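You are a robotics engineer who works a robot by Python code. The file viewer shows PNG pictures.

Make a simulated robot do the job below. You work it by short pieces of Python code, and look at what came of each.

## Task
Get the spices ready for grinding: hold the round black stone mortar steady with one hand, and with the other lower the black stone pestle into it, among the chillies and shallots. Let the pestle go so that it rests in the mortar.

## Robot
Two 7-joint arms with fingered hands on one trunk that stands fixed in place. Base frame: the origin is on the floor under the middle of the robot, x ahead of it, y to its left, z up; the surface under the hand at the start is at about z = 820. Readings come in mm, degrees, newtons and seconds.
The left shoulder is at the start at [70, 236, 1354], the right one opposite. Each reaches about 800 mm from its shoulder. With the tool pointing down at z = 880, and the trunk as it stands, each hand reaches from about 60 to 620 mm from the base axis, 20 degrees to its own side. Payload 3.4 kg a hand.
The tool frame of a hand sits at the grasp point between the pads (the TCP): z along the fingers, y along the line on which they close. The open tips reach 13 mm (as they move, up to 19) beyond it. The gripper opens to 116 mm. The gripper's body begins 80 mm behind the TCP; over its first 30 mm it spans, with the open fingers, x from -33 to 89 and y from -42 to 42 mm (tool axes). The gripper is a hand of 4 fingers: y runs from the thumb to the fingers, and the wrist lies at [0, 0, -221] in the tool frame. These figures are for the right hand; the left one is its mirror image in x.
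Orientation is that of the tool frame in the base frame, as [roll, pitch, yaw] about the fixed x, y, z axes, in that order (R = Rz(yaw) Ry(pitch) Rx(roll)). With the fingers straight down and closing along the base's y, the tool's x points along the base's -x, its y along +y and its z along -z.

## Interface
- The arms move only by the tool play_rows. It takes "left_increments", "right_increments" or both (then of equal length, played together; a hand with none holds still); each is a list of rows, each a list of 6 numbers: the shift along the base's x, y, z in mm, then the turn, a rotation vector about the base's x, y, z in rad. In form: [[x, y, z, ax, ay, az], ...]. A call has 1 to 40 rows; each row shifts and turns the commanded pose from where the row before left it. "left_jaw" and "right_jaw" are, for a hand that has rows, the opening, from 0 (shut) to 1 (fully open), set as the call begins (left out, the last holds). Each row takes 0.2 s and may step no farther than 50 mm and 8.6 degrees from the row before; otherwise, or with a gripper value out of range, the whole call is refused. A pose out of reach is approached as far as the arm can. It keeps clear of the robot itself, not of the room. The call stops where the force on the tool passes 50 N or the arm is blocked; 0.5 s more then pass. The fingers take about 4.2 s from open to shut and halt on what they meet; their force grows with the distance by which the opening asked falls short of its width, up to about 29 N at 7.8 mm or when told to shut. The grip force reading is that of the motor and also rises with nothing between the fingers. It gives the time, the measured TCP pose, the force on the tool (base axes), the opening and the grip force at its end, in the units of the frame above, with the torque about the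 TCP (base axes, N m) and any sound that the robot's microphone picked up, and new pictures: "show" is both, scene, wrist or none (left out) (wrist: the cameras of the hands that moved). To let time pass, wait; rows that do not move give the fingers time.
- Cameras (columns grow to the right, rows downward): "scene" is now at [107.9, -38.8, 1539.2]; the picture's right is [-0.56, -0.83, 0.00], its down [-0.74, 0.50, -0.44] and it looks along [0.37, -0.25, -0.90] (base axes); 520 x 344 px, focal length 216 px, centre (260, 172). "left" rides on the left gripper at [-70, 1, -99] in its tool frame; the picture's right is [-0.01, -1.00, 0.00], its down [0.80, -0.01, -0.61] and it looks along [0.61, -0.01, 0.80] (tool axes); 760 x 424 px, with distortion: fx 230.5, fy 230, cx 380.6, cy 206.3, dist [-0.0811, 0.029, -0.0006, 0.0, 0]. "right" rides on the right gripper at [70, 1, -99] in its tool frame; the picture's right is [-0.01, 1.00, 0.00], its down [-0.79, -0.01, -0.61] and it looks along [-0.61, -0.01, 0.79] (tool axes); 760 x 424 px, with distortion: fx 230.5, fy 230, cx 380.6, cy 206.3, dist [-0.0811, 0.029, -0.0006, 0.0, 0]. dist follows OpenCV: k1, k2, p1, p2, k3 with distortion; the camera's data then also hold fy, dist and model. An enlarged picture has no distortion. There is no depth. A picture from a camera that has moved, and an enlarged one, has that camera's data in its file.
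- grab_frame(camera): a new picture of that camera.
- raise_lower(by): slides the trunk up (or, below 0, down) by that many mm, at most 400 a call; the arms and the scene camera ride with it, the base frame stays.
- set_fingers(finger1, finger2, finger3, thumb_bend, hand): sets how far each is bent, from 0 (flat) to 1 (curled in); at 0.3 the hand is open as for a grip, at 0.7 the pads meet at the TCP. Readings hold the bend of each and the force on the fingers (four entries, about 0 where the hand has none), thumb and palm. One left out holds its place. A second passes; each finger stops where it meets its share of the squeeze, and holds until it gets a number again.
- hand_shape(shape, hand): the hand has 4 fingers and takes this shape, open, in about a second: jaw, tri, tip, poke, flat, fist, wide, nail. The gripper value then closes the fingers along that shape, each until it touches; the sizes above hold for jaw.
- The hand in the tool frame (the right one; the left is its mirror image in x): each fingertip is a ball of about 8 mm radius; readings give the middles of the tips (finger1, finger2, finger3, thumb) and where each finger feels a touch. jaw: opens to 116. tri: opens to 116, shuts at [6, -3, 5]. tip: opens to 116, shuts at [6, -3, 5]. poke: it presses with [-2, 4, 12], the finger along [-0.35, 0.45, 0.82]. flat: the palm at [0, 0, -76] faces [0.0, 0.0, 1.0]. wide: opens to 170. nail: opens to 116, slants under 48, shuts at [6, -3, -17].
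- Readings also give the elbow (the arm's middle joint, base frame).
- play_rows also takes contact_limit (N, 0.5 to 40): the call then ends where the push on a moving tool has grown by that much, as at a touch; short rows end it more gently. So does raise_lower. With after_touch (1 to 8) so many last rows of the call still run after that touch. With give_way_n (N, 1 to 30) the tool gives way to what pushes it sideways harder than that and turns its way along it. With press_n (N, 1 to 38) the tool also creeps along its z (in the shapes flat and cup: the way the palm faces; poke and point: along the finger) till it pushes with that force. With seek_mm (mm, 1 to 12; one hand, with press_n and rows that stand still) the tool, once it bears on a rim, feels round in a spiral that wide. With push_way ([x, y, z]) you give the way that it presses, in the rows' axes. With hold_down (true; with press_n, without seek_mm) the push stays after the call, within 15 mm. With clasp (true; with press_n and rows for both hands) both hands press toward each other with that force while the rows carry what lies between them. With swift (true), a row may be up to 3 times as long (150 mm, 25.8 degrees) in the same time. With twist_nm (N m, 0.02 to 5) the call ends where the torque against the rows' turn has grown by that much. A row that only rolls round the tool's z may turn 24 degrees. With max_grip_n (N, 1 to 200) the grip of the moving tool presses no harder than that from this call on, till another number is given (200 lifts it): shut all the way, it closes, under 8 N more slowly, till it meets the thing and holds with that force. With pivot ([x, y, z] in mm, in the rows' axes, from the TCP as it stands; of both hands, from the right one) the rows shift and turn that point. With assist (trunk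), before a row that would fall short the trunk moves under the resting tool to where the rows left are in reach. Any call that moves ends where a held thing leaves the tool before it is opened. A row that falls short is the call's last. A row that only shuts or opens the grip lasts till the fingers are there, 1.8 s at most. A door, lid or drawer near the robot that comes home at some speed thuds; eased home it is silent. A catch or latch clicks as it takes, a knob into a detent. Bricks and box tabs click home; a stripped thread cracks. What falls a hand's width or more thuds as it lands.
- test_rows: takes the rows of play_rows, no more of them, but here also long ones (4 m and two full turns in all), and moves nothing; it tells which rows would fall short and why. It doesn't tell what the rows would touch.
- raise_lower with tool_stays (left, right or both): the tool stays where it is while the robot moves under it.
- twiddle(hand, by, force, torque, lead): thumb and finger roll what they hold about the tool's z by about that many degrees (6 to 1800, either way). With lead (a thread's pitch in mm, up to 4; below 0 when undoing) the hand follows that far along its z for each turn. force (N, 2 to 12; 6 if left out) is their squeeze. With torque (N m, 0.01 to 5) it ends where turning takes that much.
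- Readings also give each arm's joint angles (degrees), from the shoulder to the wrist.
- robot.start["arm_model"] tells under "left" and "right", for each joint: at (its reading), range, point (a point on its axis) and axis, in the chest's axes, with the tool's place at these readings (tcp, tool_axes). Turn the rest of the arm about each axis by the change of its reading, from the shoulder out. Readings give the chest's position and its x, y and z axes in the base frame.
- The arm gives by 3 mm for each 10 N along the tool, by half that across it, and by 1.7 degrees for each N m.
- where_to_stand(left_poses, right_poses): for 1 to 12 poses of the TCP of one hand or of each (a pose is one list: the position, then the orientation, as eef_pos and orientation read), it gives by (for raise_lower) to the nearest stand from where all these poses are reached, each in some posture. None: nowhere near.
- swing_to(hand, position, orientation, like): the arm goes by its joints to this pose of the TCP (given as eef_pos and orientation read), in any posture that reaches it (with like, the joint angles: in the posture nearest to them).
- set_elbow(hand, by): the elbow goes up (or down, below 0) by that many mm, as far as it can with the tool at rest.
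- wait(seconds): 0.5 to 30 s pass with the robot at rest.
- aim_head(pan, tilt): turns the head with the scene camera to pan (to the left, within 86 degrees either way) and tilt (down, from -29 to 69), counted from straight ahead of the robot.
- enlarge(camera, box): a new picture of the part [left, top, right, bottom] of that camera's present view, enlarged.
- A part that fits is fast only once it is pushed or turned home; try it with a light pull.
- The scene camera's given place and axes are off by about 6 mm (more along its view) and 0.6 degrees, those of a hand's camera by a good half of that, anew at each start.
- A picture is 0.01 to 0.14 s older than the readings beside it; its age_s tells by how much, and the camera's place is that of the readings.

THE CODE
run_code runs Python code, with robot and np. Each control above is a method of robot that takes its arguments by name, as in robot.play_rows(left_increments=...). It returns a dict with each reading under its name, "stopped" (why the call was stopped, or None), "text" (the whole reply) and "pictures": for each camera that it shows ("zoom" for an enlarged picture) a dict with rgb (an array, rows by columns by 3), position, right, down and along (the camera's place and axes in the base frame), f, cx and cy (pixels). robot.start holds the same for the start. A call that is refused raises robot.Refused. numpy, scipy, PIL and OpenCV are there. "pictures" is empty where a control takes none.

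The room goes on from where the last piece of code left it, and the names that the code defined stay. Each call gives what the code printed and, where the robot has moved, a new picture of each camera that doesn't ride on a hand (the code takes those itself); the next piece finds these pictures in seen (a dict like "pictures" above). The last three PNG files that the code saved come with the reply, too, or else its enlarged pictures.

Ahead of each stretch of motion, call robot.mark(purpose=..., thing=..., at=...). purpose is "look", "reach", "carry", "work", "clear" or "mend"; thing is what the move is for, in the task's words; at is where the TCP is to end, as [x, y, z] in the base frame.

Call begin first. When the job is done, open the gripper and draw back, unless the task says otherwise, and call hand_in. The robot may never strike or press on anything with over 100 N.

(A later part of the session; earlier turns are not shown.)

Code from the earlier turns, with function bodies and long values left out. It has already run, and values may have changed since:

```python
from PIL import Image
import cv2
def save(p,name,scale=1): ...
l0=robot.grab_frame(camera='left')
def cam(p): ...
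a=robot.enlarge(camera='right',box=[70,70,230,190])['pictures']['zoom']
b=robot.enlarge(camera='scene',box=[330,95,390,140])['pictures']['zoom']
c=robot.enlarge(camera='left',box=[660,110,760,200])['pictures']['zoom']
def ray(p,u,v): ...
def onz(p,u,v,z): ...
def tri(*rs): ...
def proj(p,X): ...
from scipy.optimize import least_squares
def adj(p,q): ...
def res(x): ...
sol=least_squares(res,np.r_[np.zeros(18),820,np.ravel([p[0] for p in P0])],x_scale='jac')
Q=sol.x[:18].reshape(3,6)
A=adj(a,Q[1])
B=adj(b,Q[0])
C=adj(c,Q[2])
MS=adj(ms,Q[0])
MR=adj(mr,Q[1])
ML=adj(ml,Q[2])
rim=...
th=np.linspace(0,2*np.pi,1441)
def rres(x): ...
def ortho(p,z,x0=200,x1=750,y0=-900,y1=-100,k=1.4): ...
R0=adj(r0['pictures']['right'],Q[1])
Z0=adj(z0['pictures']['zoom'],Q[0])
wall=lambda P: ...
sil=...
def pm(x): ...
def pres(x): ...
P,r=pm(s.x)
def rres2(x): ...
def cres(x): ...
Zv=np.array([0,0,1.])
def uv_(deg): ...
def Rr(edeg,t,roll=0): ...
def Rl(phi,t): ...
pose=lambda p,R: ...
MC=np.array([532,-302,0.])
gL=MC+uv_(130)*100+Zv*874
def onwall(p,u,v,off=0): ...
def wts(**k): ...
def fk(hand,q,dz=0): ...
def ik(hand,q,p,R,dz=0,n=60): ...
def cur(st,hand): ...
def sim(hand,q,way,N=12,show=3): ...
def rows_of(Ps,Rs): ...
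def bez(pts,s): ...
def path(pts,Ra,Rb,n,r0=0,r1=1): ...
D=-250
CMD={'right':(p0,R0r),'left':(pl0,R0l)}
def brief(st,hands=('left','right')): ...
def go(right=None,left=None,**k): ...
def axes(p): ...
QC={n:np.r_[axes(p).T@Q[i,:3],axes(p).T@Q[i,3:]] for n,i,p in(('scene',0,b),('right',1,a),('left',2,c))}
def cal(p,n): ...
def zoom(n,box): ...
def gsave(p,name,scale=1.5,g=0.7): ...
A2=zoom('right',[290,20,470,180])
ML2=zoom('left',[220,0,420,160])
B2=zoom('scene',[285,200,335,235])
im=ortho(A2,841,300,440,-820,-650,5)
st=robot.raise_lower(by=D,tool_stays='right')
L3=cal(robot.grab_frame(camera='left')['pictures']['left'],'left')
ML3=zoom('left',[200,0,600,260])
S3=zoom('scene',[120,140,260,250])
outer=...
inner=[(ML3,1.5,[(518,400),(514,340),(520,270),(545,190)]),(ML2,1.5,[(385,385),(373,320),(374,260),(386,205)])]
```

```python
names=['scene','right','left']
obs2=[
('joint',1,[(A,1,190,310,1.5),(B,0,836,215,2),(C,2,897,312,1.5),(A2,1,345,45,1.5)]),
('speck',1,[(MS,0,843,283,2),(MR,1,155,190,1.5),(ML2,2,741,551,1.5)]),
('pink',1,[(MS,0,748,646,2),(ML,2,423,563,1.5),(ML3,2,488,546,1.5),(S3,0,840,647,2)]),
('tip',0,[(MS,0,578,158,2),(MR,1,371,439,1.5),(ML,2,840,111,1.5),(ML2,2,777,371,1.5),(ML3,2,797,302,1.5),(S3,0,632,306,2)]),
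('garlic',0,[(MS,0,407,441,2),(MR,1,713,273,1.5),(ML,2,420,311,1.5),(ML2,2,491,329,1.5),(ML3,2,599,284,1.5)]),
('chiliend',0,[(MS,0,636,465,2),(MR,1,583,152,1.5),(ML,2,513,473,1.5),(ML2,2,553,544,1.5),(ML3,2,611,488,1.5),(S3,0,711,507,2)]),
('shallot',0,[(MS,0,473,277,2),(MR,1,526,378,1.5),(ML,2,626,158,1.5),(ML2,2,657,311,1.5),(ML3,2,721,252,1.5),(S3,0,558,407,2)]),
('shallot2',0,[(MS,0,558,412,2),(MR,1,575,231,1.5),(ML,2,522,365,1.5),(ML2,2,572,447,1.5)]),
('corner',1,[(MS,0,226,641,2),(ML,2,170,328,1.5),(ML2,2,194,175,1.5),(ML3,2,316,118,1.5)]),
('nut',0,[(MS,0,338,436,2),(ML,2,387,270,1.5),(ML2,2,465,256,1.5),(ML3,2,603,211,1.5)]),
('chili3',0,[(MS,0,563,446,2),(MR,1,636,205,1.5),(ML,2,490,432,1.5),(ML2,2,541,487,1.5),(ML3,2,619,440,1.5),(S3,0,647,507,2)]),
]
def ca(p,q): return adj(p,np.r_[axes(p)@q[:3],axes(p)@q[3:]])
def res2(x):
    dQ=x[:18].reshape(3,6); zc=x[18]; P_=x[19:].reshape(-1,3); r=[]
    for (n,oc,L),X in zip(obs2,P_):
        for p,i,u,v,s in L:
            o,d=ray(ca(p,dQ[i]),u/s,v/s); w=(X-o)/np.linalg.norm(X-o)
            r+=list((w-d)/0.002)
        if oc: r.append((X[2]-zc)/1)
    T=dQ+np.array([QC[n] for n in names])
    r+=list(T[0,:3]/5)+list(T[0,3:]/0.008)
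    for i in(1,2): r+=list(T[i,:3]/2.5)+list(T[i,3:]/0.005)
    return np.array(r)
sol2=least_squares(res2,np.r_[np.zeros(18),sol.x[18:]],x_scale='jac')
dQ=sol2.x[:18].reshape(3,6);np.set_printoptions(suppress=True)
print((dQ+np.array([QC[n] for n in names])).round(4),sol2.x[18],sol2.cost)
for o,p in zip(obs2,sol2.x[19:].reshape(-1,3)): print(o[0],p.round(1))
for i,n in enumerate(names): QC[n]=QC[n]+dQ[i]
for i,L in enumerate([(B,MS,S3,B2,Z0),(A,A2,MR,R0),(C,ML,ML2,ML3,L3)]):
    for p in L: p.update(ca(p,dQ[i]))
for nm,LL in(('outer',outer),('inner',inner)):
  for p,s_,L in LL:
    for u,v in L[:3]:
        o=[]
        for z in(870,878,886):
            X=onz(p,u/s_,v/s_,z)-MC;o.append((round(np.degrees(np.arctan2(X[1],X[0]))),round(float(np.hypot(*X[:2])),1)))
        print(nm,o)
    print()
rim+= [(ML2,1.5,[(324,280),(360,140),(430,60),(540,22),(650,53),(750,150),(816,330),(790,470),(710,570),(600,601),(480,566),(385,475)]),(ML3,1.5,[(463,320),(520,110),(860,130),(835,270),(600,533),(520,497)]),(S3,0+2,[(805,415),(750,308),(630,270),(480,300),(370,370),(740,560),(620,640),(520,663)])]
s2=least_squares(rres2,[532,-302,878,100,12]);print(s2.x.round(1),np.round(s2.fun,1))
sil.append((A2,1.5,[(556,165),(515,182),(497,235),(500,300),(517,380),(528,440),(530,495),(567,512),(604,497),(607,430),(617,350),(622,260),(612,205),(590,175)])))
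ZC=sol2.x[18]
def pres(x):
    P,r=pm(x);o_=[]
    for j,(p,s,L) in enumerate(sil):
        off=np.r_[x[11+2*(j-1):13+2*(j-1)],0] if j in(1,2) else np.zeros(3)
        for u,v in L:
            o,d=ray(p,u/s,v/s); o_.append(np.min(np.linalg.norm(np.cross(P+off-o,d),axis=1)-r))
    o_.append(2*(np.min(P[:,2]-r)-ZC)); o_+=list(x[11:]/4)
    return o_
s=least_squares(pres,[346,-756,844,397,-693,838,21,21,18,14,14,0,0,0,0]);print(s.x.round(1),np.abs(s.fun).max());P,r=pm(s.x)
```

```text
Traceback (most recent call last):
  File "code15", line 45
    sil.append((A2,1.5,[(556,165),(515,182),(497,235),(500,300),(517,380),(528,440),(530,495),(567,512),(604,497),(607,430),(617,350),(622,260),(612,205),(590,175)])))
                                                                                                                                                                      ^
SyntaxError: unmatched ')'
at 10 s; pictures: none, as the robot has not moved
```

```python
names=['scene','right','left']
obs2=[
('joint',1,[(A,1,190,310,1.5),(B,0,836,215,2),(C,2,897,312,1.5),(A2,1,345,45,1.5)]),
('speck',1,[(MS,0,843,283,2),(MR,1,155,190,1.5),(ML2,2,741,551,1.5)]),
('pink',1,[(MS,0,748,646,2),(ML,2,423,563,1.5),(ML3,2,488,546,1.5),(S3,0,840,647,2)]),
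('tip',0,[(MS,0,578,158,2),(MR,1,371,439,1.5),(ML,2,840,111,1.5),(ML2,2,777,371,1.5),(ML3,2,797,302,1.5),(S3,0,632,306,2)]),
('garlic',0,[(MS,0,407,441,2),(MR,1,713,273,1.5),(ML,2,420,311,1.5),(ML2,2,491,329,1.5),(ML3,2,599,284,1.5)]),
('chiliend',0,[(MS,0,636,465,2),(MR,1,583,152,1.5),(ML,2,513,473,1.5),(ML2,2,553,544,1.5),(ML3,2,611,488,1.5),(S3,0,711,507,2)]),
('shallot',0,[(MS,0,473,277,2),(MR,1,526,378,1.5),(ML,2,626,158,1.5),(ML2,2,657,311,1.5),(ML3,2,721,252,1.5),(S3,0,558,407,2)]),
('shallot2',0,[(MS,0,558,412,2),(MR,1,575,231,1.5),(ML,2,522,365,1.5),(ML2,2,572,447,1.5)]),
('corner',1,[(MS,0,226,641,2),(ML,2,170,328,1.5),(ML2,2,194,175,1.5),(ML3,2,316,118,1.5)]),
('nut',0,[(MS,0,338,436,2),(ML,2,387,270,1.5),(ML2,2,465,256,1.5),(ML3,2,603,211,1.5)]),
('chili3',0,[(MS,0,563,446,2),(MR,1,636,205,1.5),(ML,2,490,432,1.5),(ML2,2,541,487,1.5),(ML3,2,619,440,1.5),(S3,0,647,507,2)]),
]
def ca(p,q): return adj(p,np.r_[axes(p)@q[:3],axes(p)@q[3:]])
def res2(x):
    dQ=x[:18].reshape(3,6); zc=x[18]; P_=x[19:].reshape(-1,3); r=[]
    for (n,oc,L),X in zip(obs2,P_):
        for p,i,u,v,s in L:
            o,d=ray(ca(p,dQ[i]),u/s,v/s); w=(X-o)/np.linalg.norm(X-o)
            r+=list((w-d)/0.002)
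        if oc: r.append((X[2]-zc)/1)
    T=dQ+np.array([QC[n] for n in names])
    r+=list(T[0,:3]/5)+list(T[0,3:]/0.008)
    for i in(1,2): r+=list(T[i,:3]/2.5)+list(T[i,3:]/0.005)
    return np.array(r)
sol2=least_squares(res2,np.r_[np.zeros(18),sol.x[18:]],x_scale='jac')
dQ=sol2.x[:18].reshape(3,6);np.set_printoptions(suppress=True)
print((dQ+np.array([QC[n] for n in names])).round(4),sol2.x[18],sol2.cost)
for o,p in zip(obs2,sol2.x[19:].reshape(-1,3)): print(o[0],p.round(1))
for i,n in enumerate(names): QC[n]=QC[n]+dQ[i]
for i,L in enumerate([(B,MS,S3,B2,Z0),(A,A2,MR,R0),(C,ML,ML2,ML3,L3)]):
    for p in L: p.update(ca(p,dQ[i]))
for nm,LL in(('outer',outer),('inner',inner)):
  for p,s_,L in LL:
    for u,v in L[:3]:
        o=[]
        for z in(870,878,886):
            X=onz(p,u/s_,v/s_,z)-MC;o.append((round(np.degrees(np.arctan2(X[1],X[0]))),round(float(np.hypot(*X[:2])),1)))
        print(nm,o)
    print()
rim+= [(ML2,1.5,[(324,280),(360,140),(430,60),(540,22),(650,53),(750,150),(816,330),(790,470),(710,570),(600,601),(480,566),(385,475)]),(ML3,1.5,[(463,320),(520,110),(860,130),(835,270),(600,533),(520,497)]),(S3,2,[(805,415),(750,308),(630,270),(480,300),(370,370),(740,560),(620,640),(520,663)])]
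s2=least_squares(rres2,[532,-302,878,100,12]);print(s2.x.round(1),np.round(s2.fun,1))
sil.append((A2,1.5,[(556,165),(515,182),(497,235),(500,300),(517,380),(528,440),(530,495),(567,512),(604,497),(607,430),(617,350),(622,260),(612,205),(590,175)]))
ZC=sol2.x[18]
def pres(x):
    P,r=pm(x);o_=[]
    for j,(p,s,L) in enumerate(sil):
        off=np.r_[x[11+2*(j-1):13+2*(j-1)],0] if j in(1,2) else np.zeros(3)
        for u,v in L:
            o,d=ray(p,u/s,v/s); o_.append(np.min(np.linalg.norm(np.cross(P+off-o,d),axis=1)-r))
    o_.append(2*(np.min(P[:,2]-r)-ZC)); o_+=list(x[11:]/4)
    return o_
s=least_squares(pres,[346,-756,844,397,-693,838,21,21,18,14,14,0,0,0,0]);print(s.x.round(1),np.abs(s.fun).max());P,r=pm(s.x)
```

```text
[[ 3.824  -2.6508 -1.6124  0.0004  0.0061  0.0003]
 [ 3.2031 -3.7061 -3.3095  0.0039  0.0013 -0.0034]
 [ 0.4017 -2.5189  7.5372  0.002  -0.0002 -0.0058]] 821.0925798209391 19.999413077793914
joint [ 362.2 -856.6  820.5]
speck [ 497.6 -460.4  821.2]
pink [ 379.6 -324.5  821.6]
tip [ 575.9 -377.7  876.3]
garlic [ 508.4 -254.7  859.7]
chiliend [ 443.7 -313.8  876.5]
shallot [ 561.5 -316.7  858.9]
shallot2 [ 487.3 -308.1  861.4]
corner [ 494.  -158.   821.1]
nut [ 523.3 -231.5  866.2]
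chili3 [ 463.2 -294.6  878.7]
outer [(146, 117.2), (143, 121.3), (140, 125.8)]
outer [(134, 119.2), (131, 124.4), (129, 129.7)]
outer [(123, 121.9), (122, 127.5), (121, 133.3)]

outer [(131, 117.8), (130, 119.7), (129, 121.7)]
outer [(122, 118.7), (121, 120.8), (121, 122.8)]
outer [(113, 118.5), (113, 120.7), (113, 122.8)]

outer [(110, 117.6), (108, 120.2), (107, 122.7)]
outer [(122, 118.7), (121, 120.7), (119, 122.7)]
outer [(97, 116.0), (96, 119.0), (96, 121.9)]

outer [(120, 119.5), (121, 123.3), (122, 127.2)]
outer [(110, 117.6), (112, 120.9), (114, 124.3)]
outer [(131, 119.9), (132, 124.1), (133, 128.3)]

inner [(140, 100.9), (137, 106.6), (134, 112.8)]
inner [(127, 101.3), (125, 108.0), (124, 114.8)]
inner [(115, 102.3), (115, 109.4), (114, 116.4)]

inner [(131, 102.3), (130, 104.5), (129, 106.7)]
inner [(118, 102.5), (118, 105.0), (118, 107.4)]
inner [(107, 102.5), (108, 105.0), (108, 107.4)]

[ 528.2 -300.1  872.4   98.1   14.5] [-0.1 -0.9 -2.6 -1.8  1.   3.   3.4 -0.5 -3.5 -3.6 -0.3  1.3  2.9  0.8
 -0.4  1.7 -1.4 -3.6 -3.6 -2.4 -0.   4.1  1.3 -2.  -2.8 -1.9  2.   0.7
 -0.6 -2.7  3.6  1.  -0.7 -0.9  1.2  1.2  2.3  2.8  2.6  2.8  1.8  0.4
 -1.1 -3.3 -4.1  2.2  3.2  2.1 -2.2 -2.7 -0.2  3.4  2.6 -2.9 -1.4 -1.9
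 -1.  -2.5  1.8  1.9 -1.1 -1.5 -1.9  1.7  3.3]
[ 343.6 -758.2  841.5  393.5 -694.3  834.5   20.8   20.1   18.2   14.3
   14.8   -0.1   -0.3    2.1    0.7] 2.9661446331047046
at 10 s; pictures: none, as the robot has not moved
```

```python
out=[]
for hd in('left','right'):
    raw=robot.enlarge(camera=hd,box=[250,130,510,270])['pictures']['zoom']
    im=cv2.resize((255*(np.asarray(raw['rgb'])/255)**0.7).astype(np.uint8),None,fx=1.5,fy=1.5,interpolation=cv2.INTER_CUBIC)
    p_,R_=cur(st,hd)
    for pc,col in((raw,(255,255,0)),(cal(raw,hd),(255,0,255))):
        for t in st[hd+'_fingertips']:
            X=p_+R_.apply(t);d=X-pc['position'];d/=np.linalg.norm(d);e1=np.cross(d,Zv);e1/=np.linalg.norm(e1);e2=np.cross(d,e1)
            uv=proj(pc,X+8*(np.outer(np.cos(th),e1)+np.outer(np.sin(th),e2)))*1.5
            cv2.polylines(im,[uv.astype(np.int32)],True,col,1)
    Image.fromarray(im).save(hd+'_t.png')
```

```text
at 10 s; pictures: left_t.png, right_t.png
```

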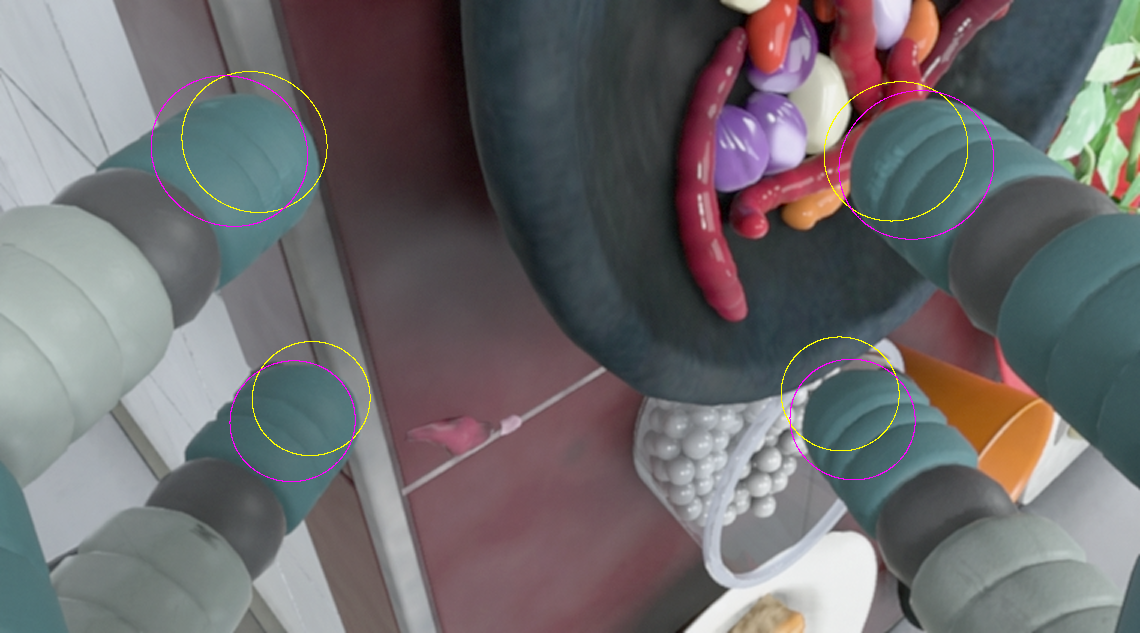

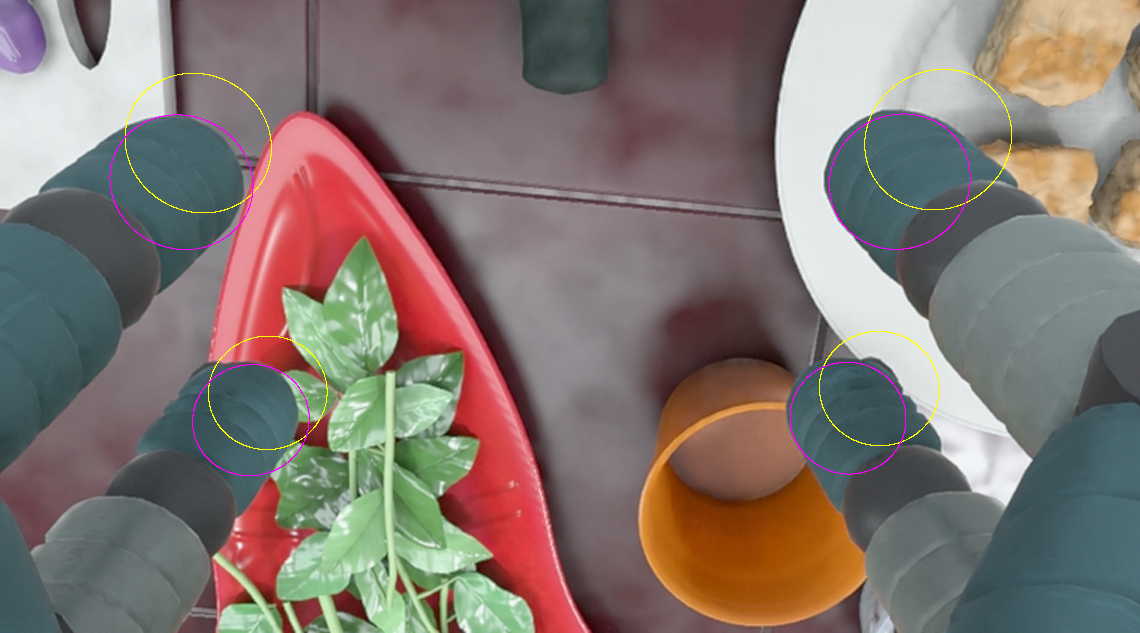

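```python
Wn=np.array([onz(A2,u/1.5,v/1.5,ZC) for u,v in[(0,14),(345,40),(700,76),(908,97),(1139,120)]]);print(wall(Wn))
SZ=zoom('scene',[275,40,375,135])
im=cv2.resize((255*(np.asarray(SZ['rgb'])/255)**0.7).astype(np.uint8),None,fx=2,fy=2,interpolation=cv2.INTER_CUBIC)
p_,R_=cur(st,'right')
for x in(70,90,110):
    uv=proj(SZ,p_+R_.apply([[x,0,-70],[x,0,-99],[x,0,-160]]))*2;cv2.polylines(im,[uv.astype(np.int32)],False,(255,0,255),1);cv2.circle(im,tuple(int(v) for v in uv[1]),3,(255,0,0),-1)
Image.fromarray(im).save('s.png')
p_,R_=cur(robot.start,'right')
for pic,s_,L in((B,2,[(380,393),(345,295),(582,325),(545,222),(522,185),(500,378)]),(cal(l0['pictures']['left'],'left'),1.5,[(988,508),(998,545),(1055,566),(1030,550)])):
    for u,v in L:
        o,d=ray(pic,u/s_,v/s_);o=R_.inv().apply(o-p_);d=R_.inv().apply(d)
        print([(o+d*(y-o[1])/d[1]).round() for y in(-20,0,20)])
```

```text
[-0.81001489 -2.43091517 -1.39863463 -0.82235888 -0.27738045]
[array([ 66., -20., -71.]), array([ 74.,   0., -93.]), array([  83.,   20., -114.])]
[array([ 53., -20., -81.]), array([  62.,    0., -102.]), array([  71.,   20., -123.])]
[array([  87.,  -20., -107.]), array([  95.,    0., -127.]), array([ 102.,   20., -147.])]
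[array([  74.,  -20., -117.]), array([  82.,    0., -136.]), array([  90.,   20., -155.])]
[array([  68.,  -20., -119.]), array([  77.,    0., -138.]), array([  85.,   20., -158.])]
[array([ 81., -20., -89.]), array([  89.,    0., -110.]), array([  96.,   20., -131.])]
[array([ 98., -20., -92.]), array([ 81.,   0., -98.]), array([  65.,   20., -105.])]
[array([ 118.,  -20., -113.]), array([ 100.,   -0., -119.]), array([  82.,   20., -124.])]
[array([  94.,  -20., -131.]), array([  78.,    0., -135.]), array([  61.,   20., -140.])]
[array([  99.,  -20., -121.]), array([  82.,    0., -126.]), array([  66.,   20., -131.])]
at 10 s; pictures: s.png
```

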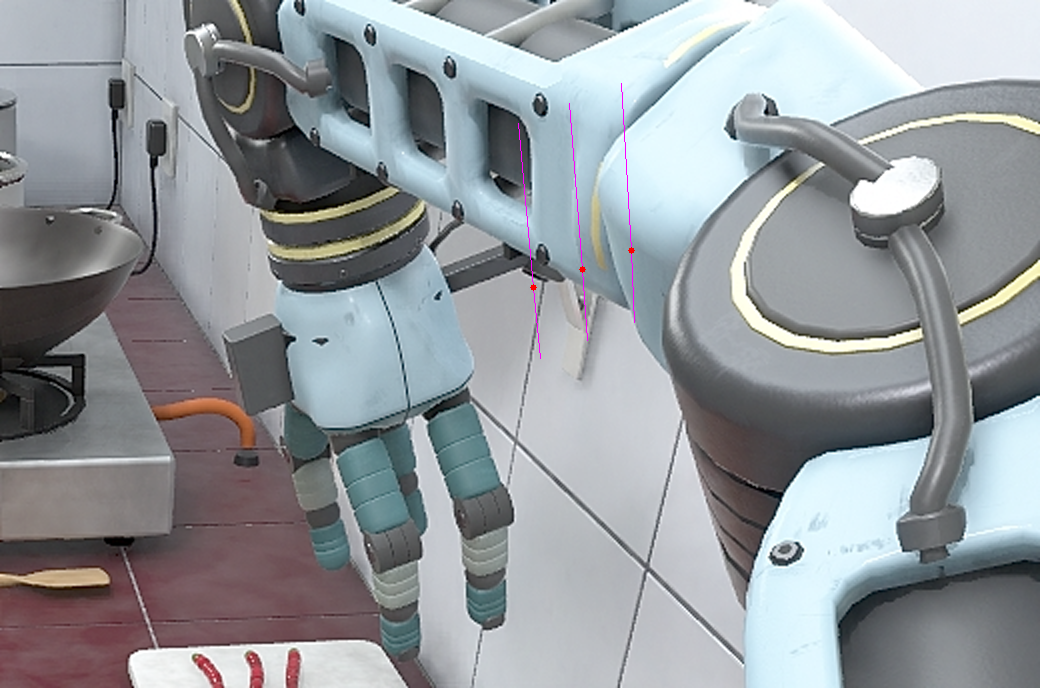

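```python
RgR=Rr(232,13,2);zR=RgR.as_matrix()[:,2]
gR=np.array([362.6,-733.8,838.5])-5*zR
RgL=Rl(130,46);zL=RgL.as_matrix()[:,2];gL=MC+uv_(130)*101+Zv*868.5
pr=path([CMD['right'][0],gR-zR*110,gR],CMD['right'][1],RgR,13,0,0.7)
pl=path([CMD['left'][0],gL-zL*40,gL],CMD['left'][1],RgL,13,0,0.7)
tx=robot.test_rows(right_increments=rows_of(*pr),left_increments=rows_of(*pl))['text'];print(gR,gL,tx)
print(min(wall(p+R.apply([92,-21,-108])) for p,R in zip(*pr)),min(wall(p+R.apply([92,21,-108])) for p,R in zip(*pr)))
if tx.startswith('every'):
    robot.mark(purpose='reach',thing='pestle and mortar',at=[float(v) for v in gR])
    st=go(pr,pl,show='both');brief(st)
    gsave(st['pictures']['right'],'r.png');gsave(st['pictures']['left'],'l.png')
```

```text
[ 363.15848686 -732.80900283  843.36888252] [ 467.07845142 -224.62951124  868.5       ] every row is in reach
left fingertips at the last pose, as now bent (base frame): [[468.0, -195.0, 838.0], [439.0, -219.0, 838.0], [472.0, -258.0, 891.0], [501.0, -234.0, 891.0]]
right fingertips at the last pose, as now bent (base frame): [[318.0, -721.0, 841.0], [341.0, -692.0, 832.0], [409.0, -745.0, 835.0], [386.0, -774.0, 844.0]]
25.18025018836238 20.280410819810243
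t 12.6 stopped None chest [2.8, -2.6, 1105.7] {}
left
  eef_pos=[468.0, -222.8, 867.2]
  orientation=[-134.1, -0.3, -140.1]
  ft_force=[-0.6, 0.7, -0.3]
  torque=[-0.04, -0.01, 0.06]
  gripper_width=58.2
  finger_force=0.1
  finger forces=[0.1, 0.1, 0.1, 0.0, 0.0, 0.0]
  joint angles=[90.0, -2.5, -104.4, 88.8, -131.2, 45.5, 63.2]
  elbow=[341.2, 196.6, 1099.4]
right
  eef_pos=[364.5, -733.0, 841.7]
  orientation=[-178.0, -13.0, -128.6]
  ft_force=[1.1, -0.8, -0.1]
  torque=[-0.03, 0.03, -0.01]
  gripper_width=71.0
  finger_force=0.0
  finger forces=[0.1, 0.1, 0.0, 0.0, 0.0, 0.1]
  joint angles=[-53.6, 110.2, 14.8, 47.1, -65.8, 69.5, 5.7]
  elbow=[167.2, -491.0, 1141.4]
elbow-wall 122.16577859134253
at 13 s; pictures: scene, r.png, l.png
```

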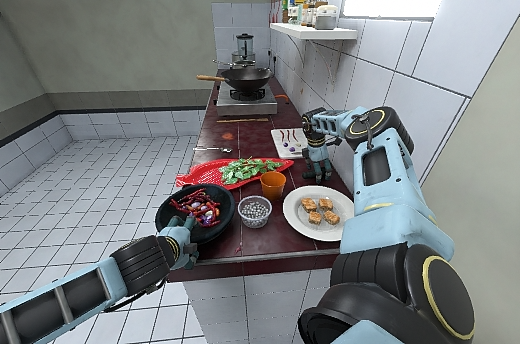

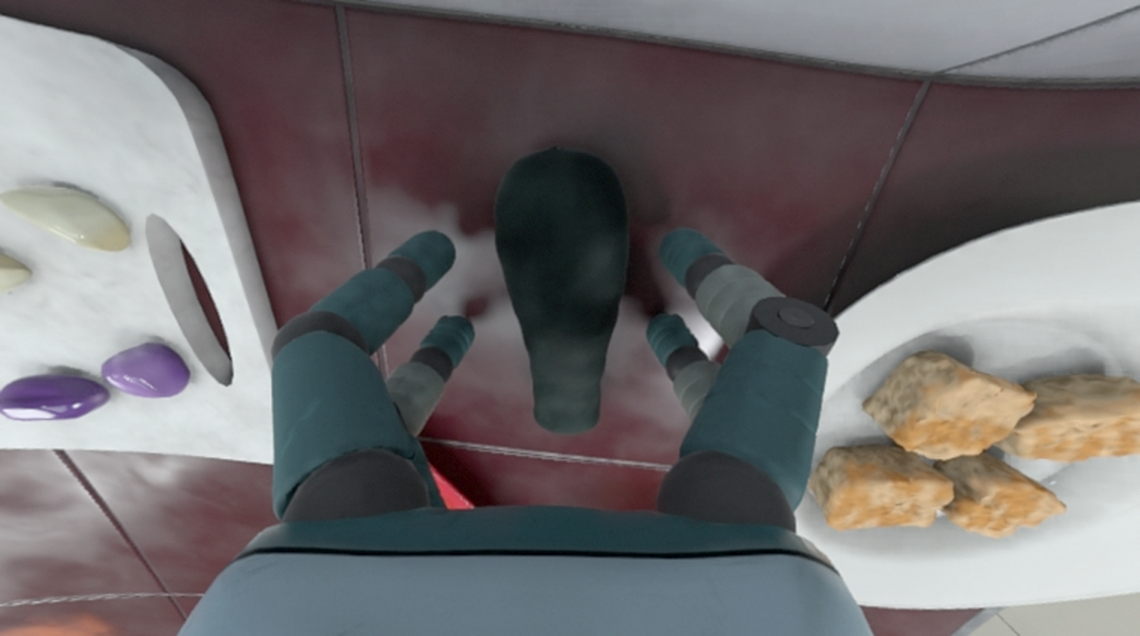

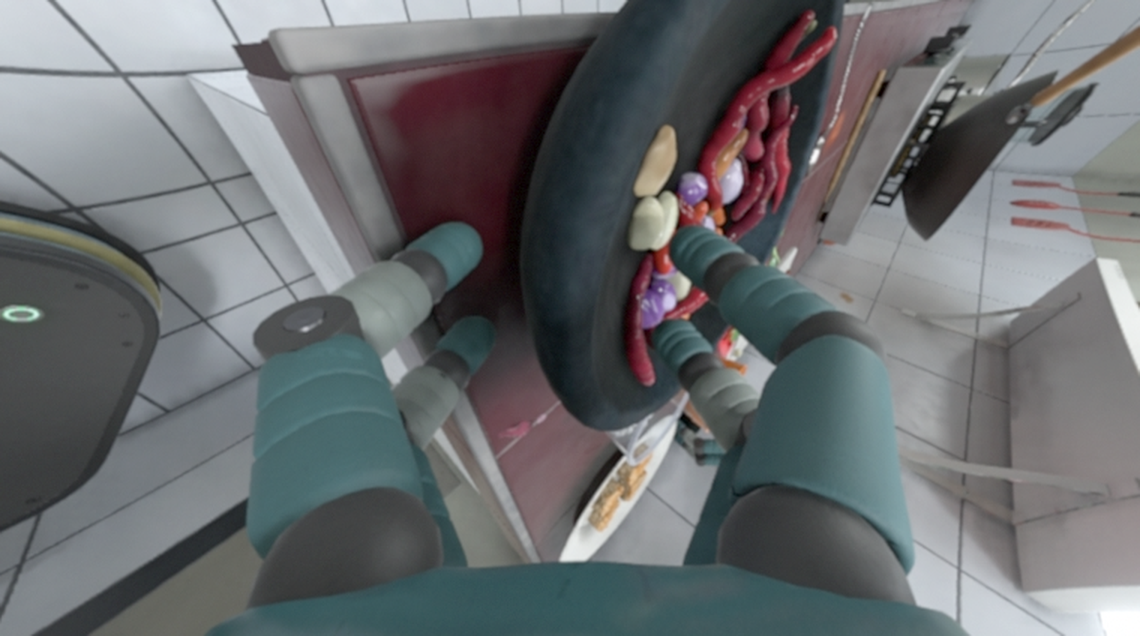

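```python
def still(hd,n): return [CMD[hd][0]]*(n+1),[CMD[hd][1]]*(n+1)
pre=st
robot.mark(purpose='reach',thing='mortar and pestle',at=[float(v) for v in gL])
st=go(still('right',9),still('left',9),right_jaw=0,left_jaw=0,max_grip_n=16,show='both');brief(st)
print(st['text'])
gsave(st['pictures']['right'],'r.png');gsave(st['pictures']['left'],'l.png')
```

```text
t 17.1 stopped None chest [1.7, -4.1, 1104.0] {}
left
  eef_pos=[467.9, -222.7, 867.5]
  orientation=[-134.1, -0.2, -140.1]
  ft_force=[0.0, -0.2, 0.4]
  torque=[-0.01, -0.04, -0.02]
  gripper_width=19.1
  finger_force=16.0
  finger forces=[13.8, 14.6, 12.8, 0.1, 15.7, 0.0]
  joint angles=[90.0, -2.4, -104.5, 89.0, -131.3, 45.6, 63.2]
  elbow=[339.9, 197.7, 1097.4]
right
  eef_pos=[364.1, -732.7, 841.3]
  orientation=[-178.0, -13.0, -128.6]
  ft_force=[0.7, 0.8, 0.2]
  torque=[0.04, -0.02, -0.01]
  gripper_width=35.9
  finger_force=16.2
  finger forces=[13.8, 14.7, 13.1, 0.1, 15.0, 0.1]
  joint angles=[-53.0, 110.0, 14.5, 47.5, -66.2, 69.5, 5.9]
  elbow=[164.6, -490.7, 1145.6]
elbow-wall 120.55006114565455
time: 17.1
left_eef_pos: [467.9, -222.7, 867.5]
left_orientation: [-134.1, -0.2, -140.1]
left_ft_force: [0.0, -0.2, 0.4]
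left_mean force: [-0.2, 0.1, 0.39]
left_torque: [-0.01, -0.04, -0.02]
left_gripper_width: 19.1
left_finger_force: 16.0
left_shape: jaw
left_bend: [0.61, 0.62, 0.65, 0.64]
left_finger forces: [13.8, 14.6, 12.8, 0.1, 15.7, 0.0]
left_fingertips: [[-19.0, 21.2, 5.0], [18.8, 19.9, 4.5], [18.4, -16.5, 4.0], [-17.3, -14.8, 4.1]]
left_touch: [[-18.3, 16.0, 5.7], [16.9, 14.8, 6.1], [19.3, -11.1, 5.5], [-18.8, -10.8, 6.1]]
left_joint angles: [90.0, -2.4, -104.5, 89.0, -131.3, 45.6, 63.2]
left_elbow: [339.9, 197.7, 1097.4]
right_eef_pos: [364.1, -732.7, 841.3]
right_orientation: [-178.0, -13.0, -128.6]
right_ft_force: [0.7, 0.8, 0.2]
right_mean force: [-0.13, 0.21, -0.01]
right_torque: [0.04, -0.02, -0.01]
right_gripper_width: 35.9
right_finger_force: 16.2
right_shape: jaw
right_bend: [0.56, 0.59, 0.62, 0.57]
right_finger forces: [13.8, 14.7, 13.1, 0.1, 15.0, 0.1]
right_fingertips: [[18.6, 28.9, 5.0], [-19.3, 24.2, 5.2], [-18.8, -20.7, 4.7], [18.6, -25.0, 4.1]]
right_touch: [[18.1, 23.5, 4.0], [-18.2, 19.6, 3.5], [-18.2, -15.1, 4.5], [18.3, -21.1, 5.4]]
right_joint angles: [-53.0, 110.0, 14.5, 47.5, -66.2, 69.5, 5.9]
right_elbow: [164.6, -490.7, 1145.6]
left joints allow a turn about the tool's z of: [110.0, -150.0]
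right joints allow a turn about the tool's z of: [170.0, -180.0]
trunk travel left (down, up): [-610.0, 330.0]
chest position: [1.7, -4.1, 1104.0]
chest axes: [[1.0, 0.0, -0.0025], [0.0, 1.0, 0.0029], [0.0025, -0.0029, 1.0]]
head pan, tilt: [-50.1, 36.1]
at 17 s; pictures: scene, r.png, l.png
```

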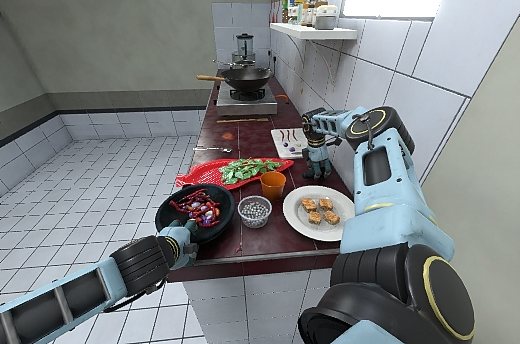

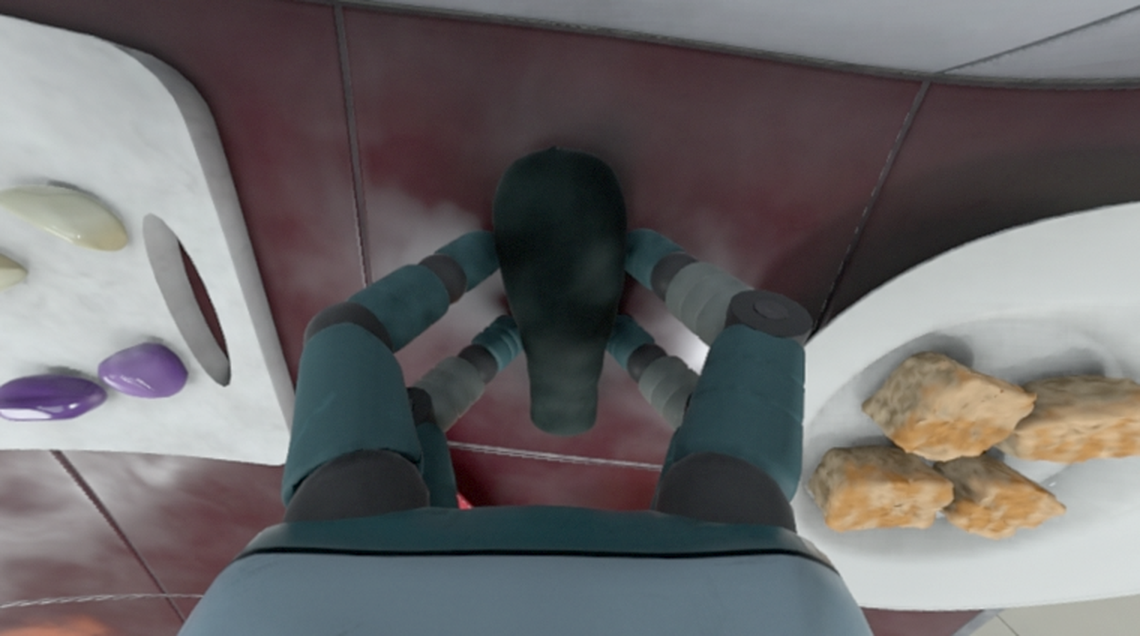

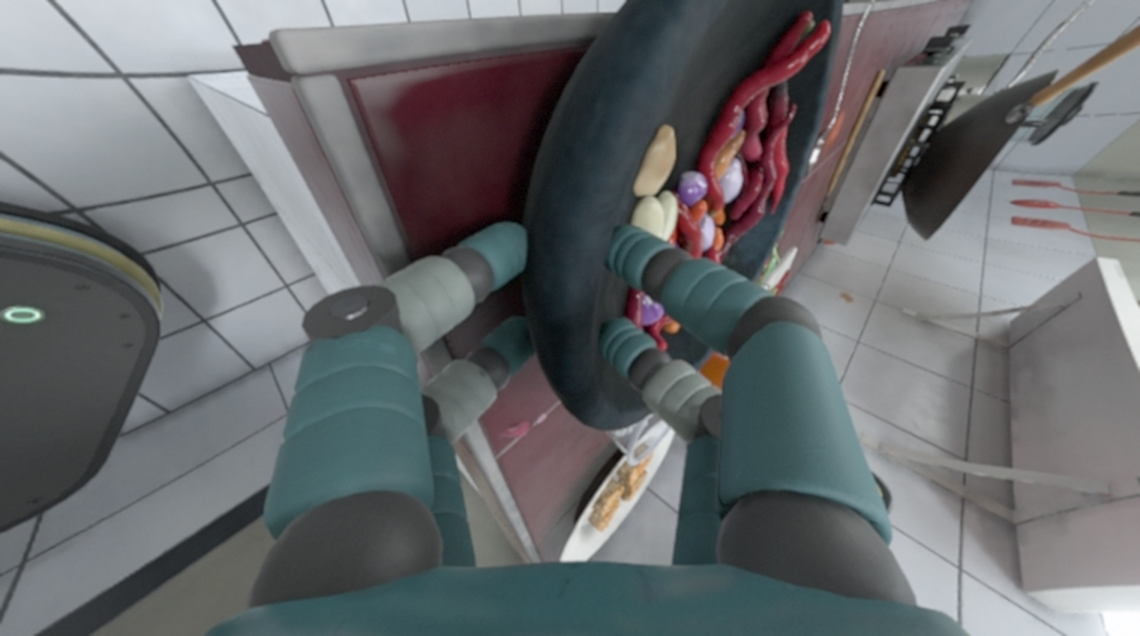

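```python
grip=st
S4=zoom('scene',[145,175,245,255]);gsave(S4,'s.png',2)
Image.fromarray(np.hstack([ortho(p,864,400,660,-430,-170,2.6) for p in (S3,S4)])).save('o1.png')
L4=zoom('left',[380,0,580,200]);gsave(L4,'l.png')
```

```text
at 17 s; pictures: s.png, o1.png, l.png
```

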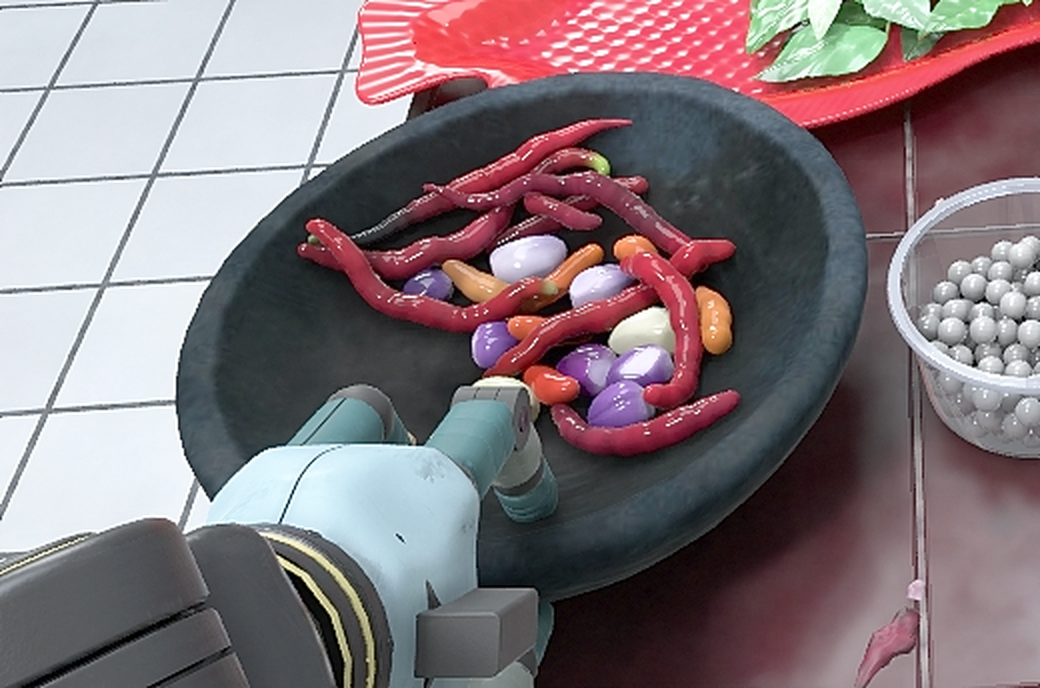

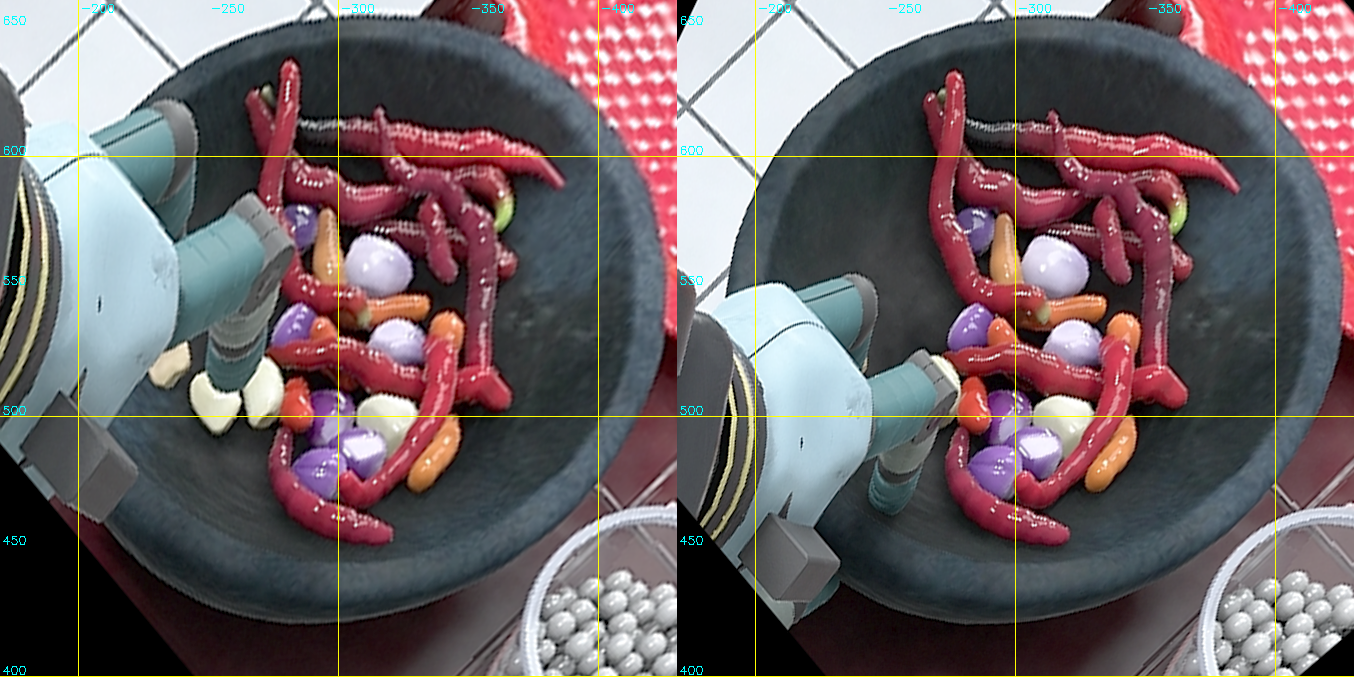

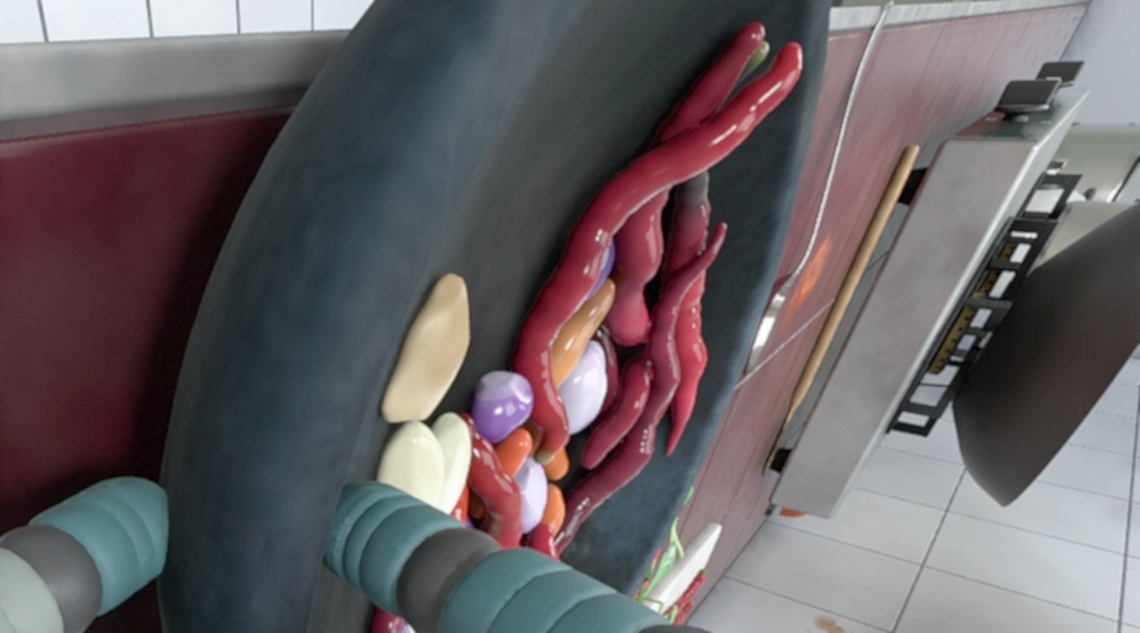

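```python
pg,Rg=cur(grip,'right');Pt=Rg.inv().apply(P-pg);print(Pt[0],Pt[-1])
RpR=Rr(233,11,0);hov=np.array([552,-287,925.])
pr=path([gR,gR+[8,14,190],hov+[-10,-30,110],hov],RgR,RpR,20,0.2,0.9)
for p,R in list(zip(*pr))[::2]:
    X=p+R.apply(Pt);print(p.round(),'bottom',(X[:,2]-r).min().round(),'cupdist',(np.hypot(X[:,0]-434,X[:,1]+537)-r-42).min().round())
rw=rows_of(*pr);print(max(np.linalg.norm(w[:3]) for w in rw))
tx=robot.test_rows(right_increments=rw+[[0,0,-20,0,0,0]]*2)['text'];print(tx)
q=grip['right_joint angles'];wl=[]
for p,R in zip(*pr):
    q,e,pts=ik('right',q,p,R,-250);wl.append(int(wall(pts[3])))
print(wl,q.round())
if tx.startswith('every') and min(wl)>80:
    robot.mark(purpose='carry',thing='pestle',at=[552,-287,893])
    st=go(pr,show='both');brief(st)
    gsave(st['pictures']['right'],'r.png');gsave(robot.grab_frame(camera='left')['pictures']['left'],'l.png')
    gsave(zoom('scene',[125,140,265,260]),'s.png',2)
```

```text
[31.91510143  0.37018993  7.16247335] [-48.60298857   0.82046594  -4.22624899]
[ 363. -733.  843.] bottom 822.0 cupdist 106.0
[ 366. -728.  870.] bottom 849.0 cupdist 101.0
[ 374. -708.  909.] bottom 888.0 cupdist 80.0
[ 393. -666.  949.] bottom 927.0 cupdist 34.0
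[ 422. -599.  980.] bottom 958.0 cupdist -28.0
[ 457. -516.  997.] bottom 975.0 cupdist -58.0
[ 492. -432.  997.] bottom 975.0 cupdist 25.0
[ 521. -363.  984.] bottom 962.0 cupdist 100.0
[ 540. -317.  963.] bottom 941.0 cupdist 150.0
[ 549. -294.  941.] bottom 918.0 cupdist 174.0
[ 552. -287.  925.] bottom 903.0 cupdist 182.0
46.5597559039009
right hand would fall short: row 22 (row 22: joint 1, 2 at its end (1 is at the shoulder); short by 21.0 mm and 0.0 degrees; another posture of the arm reaches the last pose; with assist the robot looks for a place from which the rows are in reach)
right fingertips at the last pose, as now bent (base frame): [[518.0, -284.0, 883.0], [544.0, -258.0, 876.0], [580.0, -285.0, 877.0], [562.0, -317.0, 884.0]]
[127, 124, 120, 116, 112, 110, 111, 116, 125, 140, 159, 183, 209, 235, 259, 275, 285, 293, 298, 301, 303] [-66. 147.  55.  69. -68.  89.  64.]
at 17 s; pictures: scene
```

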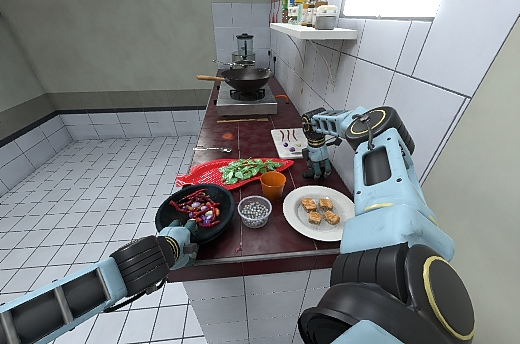

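```python
for ed,t,ro,xy,dz in[(233,11,0,(552,-287),-250),(233,11,0,(552,-287),-300),(233,8,0,(550,-289),-250),(233,6,0,(550,-289),-250),(233,8,4,(550,-289),-250),(233,8,0,(550,-289),-300),(233,10,0,(550,-289),-330)]:
    R=Rr(ed,t,ro);hv=np.r_[xy,925.]
    pr_=path([gR,gR+[8,14,190],hv+[-10,-30,110],hv],RgR,R,20,0.2,0.9)
    q=grip['right_joint angles']
    for p,R_ in zip(*pr_): q,e,pts=ik('right',q,p,R_,dz)
    es=[]
    for z in(925,905,895,885,875):
        q,e,pts=ik('right',q,np.r_[xy,z],R,dz,200);es.append(round(float(e),1))
    print(ed,t,ro,xy,dz,es,q.round(),pts[3].round())
    rw=rows_of(*pr_)
    if dz!=-250: rw=[[0,0,-250-dz,0,0,0]]+rw
    print('   ',robot.test_rows(right_increments=rw+[[0,0,-10,0,0,0]]*5)['text'].split('\n')[0])
```

```text
233 11 0 (552, -287) -250 [0.0, 2.9, 4.7, 6.7, 8.9] [-66. 147.  47.  73. -66.  79.  65.] [ 298. -368. 1184.]
    right hand would fall short: row 23, 25 (row 23: joint 1, 2 at its end (1 is at the shoulder); short by 11.0 mm and 0.0 degrees; another posture of the arm reaches the last pose; with assist the robot looks for a place from which the rows are in reach)
233 11 0 (552, -287) -300 [0.1, 0.0, 0.0, 0.0, 0.0] [-66. 147.  55.  69. -68.  89.  64.] [ 298. -366. 1138.]
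    every row is in reach
233 8 0 (550, -289) -250 [0.1, 0.0, 0.0, 0.0, 0.0] [-65. 147.  46.  72. -63.  77.  64.] [ 297. -368. 1186.]
    every row is in reach
233 6 0 (550, -289) -250 [0.1, 0.0, 0.0, 0.0, 0.0] [-63. 147.  42.  74. -60.  73.  63.] [ 293. -369. 1194.]
    every row is in reach
233 8 4 (550, -289) -250 [0.1, 0.0, 0.0, 0.0, 0.0] [-63. 147.  43.  77. -66.  73.  68.] [ 293. -369. 1196.]
    every row is in reach
233 8 0 (550, -289) -300 [0.1, 0.0, 0.0, 0.0, 0.0] [-61. 146.  48.  72. -63.  83.  63.] [ 289. -371. 1153.]
    every row is in reach
233 10 0 (550, -289) -330 [0.1, 0.0, 0.0, 0.0, 0.0] [-64. 145.  58.  69. -69.  92.  64.] [ 291. -372. 1116.]
    every row is in reach
at 17 s; pictures: scene
```

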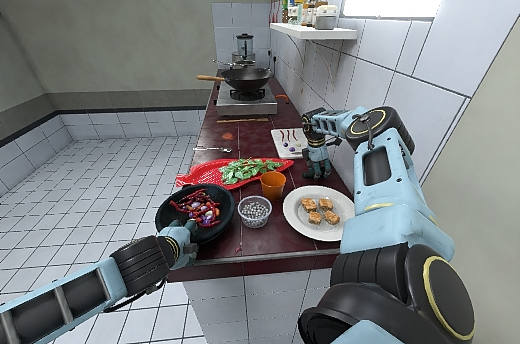

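```python
RpR=Rr(233,8,0);hov=np.array([550,-289,922.])
pr=path([gR,gR+[8,14,180],hov+[-10,-30,100],hov],RgR,RpR,20,0.2,0.9)
robot.mark(purpose='carry',thing='pestle',at=[550,-289,893])
st=go(pr,show='both');brief(st);print(st['right_fingertips'])
gsave(st['pictures']['right'],'r.png');gsave(robot.grab_frame(camera='left')['pictures']['left'],'l.png')
gsave(zoom('scene',[125,140,265,260]),'s.png',2)
```

```text
t 22.1 stopped None chest [4.0, -0.8, 1103.6] {}
left
  eef_pos=[467.9, -222.7, 867.4]
  orientation=[-134.1, -0.2, -140.1]
  ft_force=[-0.6, -0.5, 0.7]
  torque=[-0.02, -0.04, 0.0]
  gripper_width=19.2
  finger_force=15.7
  finger forces=[14.5, 14.9, 13.8, 0.0, 15.9, 0.0]
  joint angles=[91.1, -2.9, -105.1, 88.9, -130.6, 45.2, 63.9]
  elbow=[340.4, 196.2, 1100.3]
right
  eef_pos=[549.9, -287.2, 922.3]
  orientation=[-180.0, -7.9, -127.3]
  ft_force=[0.4, -1.2, -3.2]
  torque=[-0.01, -0.04, 0.0]
  gripper_width=35.6
  finger_force=16.1
  finger forces=[13.8, 14.5, 13.8, 0.1, 14.1, 0.1]
  joint angles=[-60.1, 146.1, 47.3, 73.6, -62.3, 82.3, 64.3]
  elbow=[287.7, -371.1, 1203.7]
elbow-wall 292.1497805104409
[[18.9, 28.4, 4.9], [-18.4, 23.8, 3.2], [-18.8, -20.7, 4.7], [18.6, -25.0, 4.1]]
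at 22 s; pictures: scene, r.png, l.png, s.png
```

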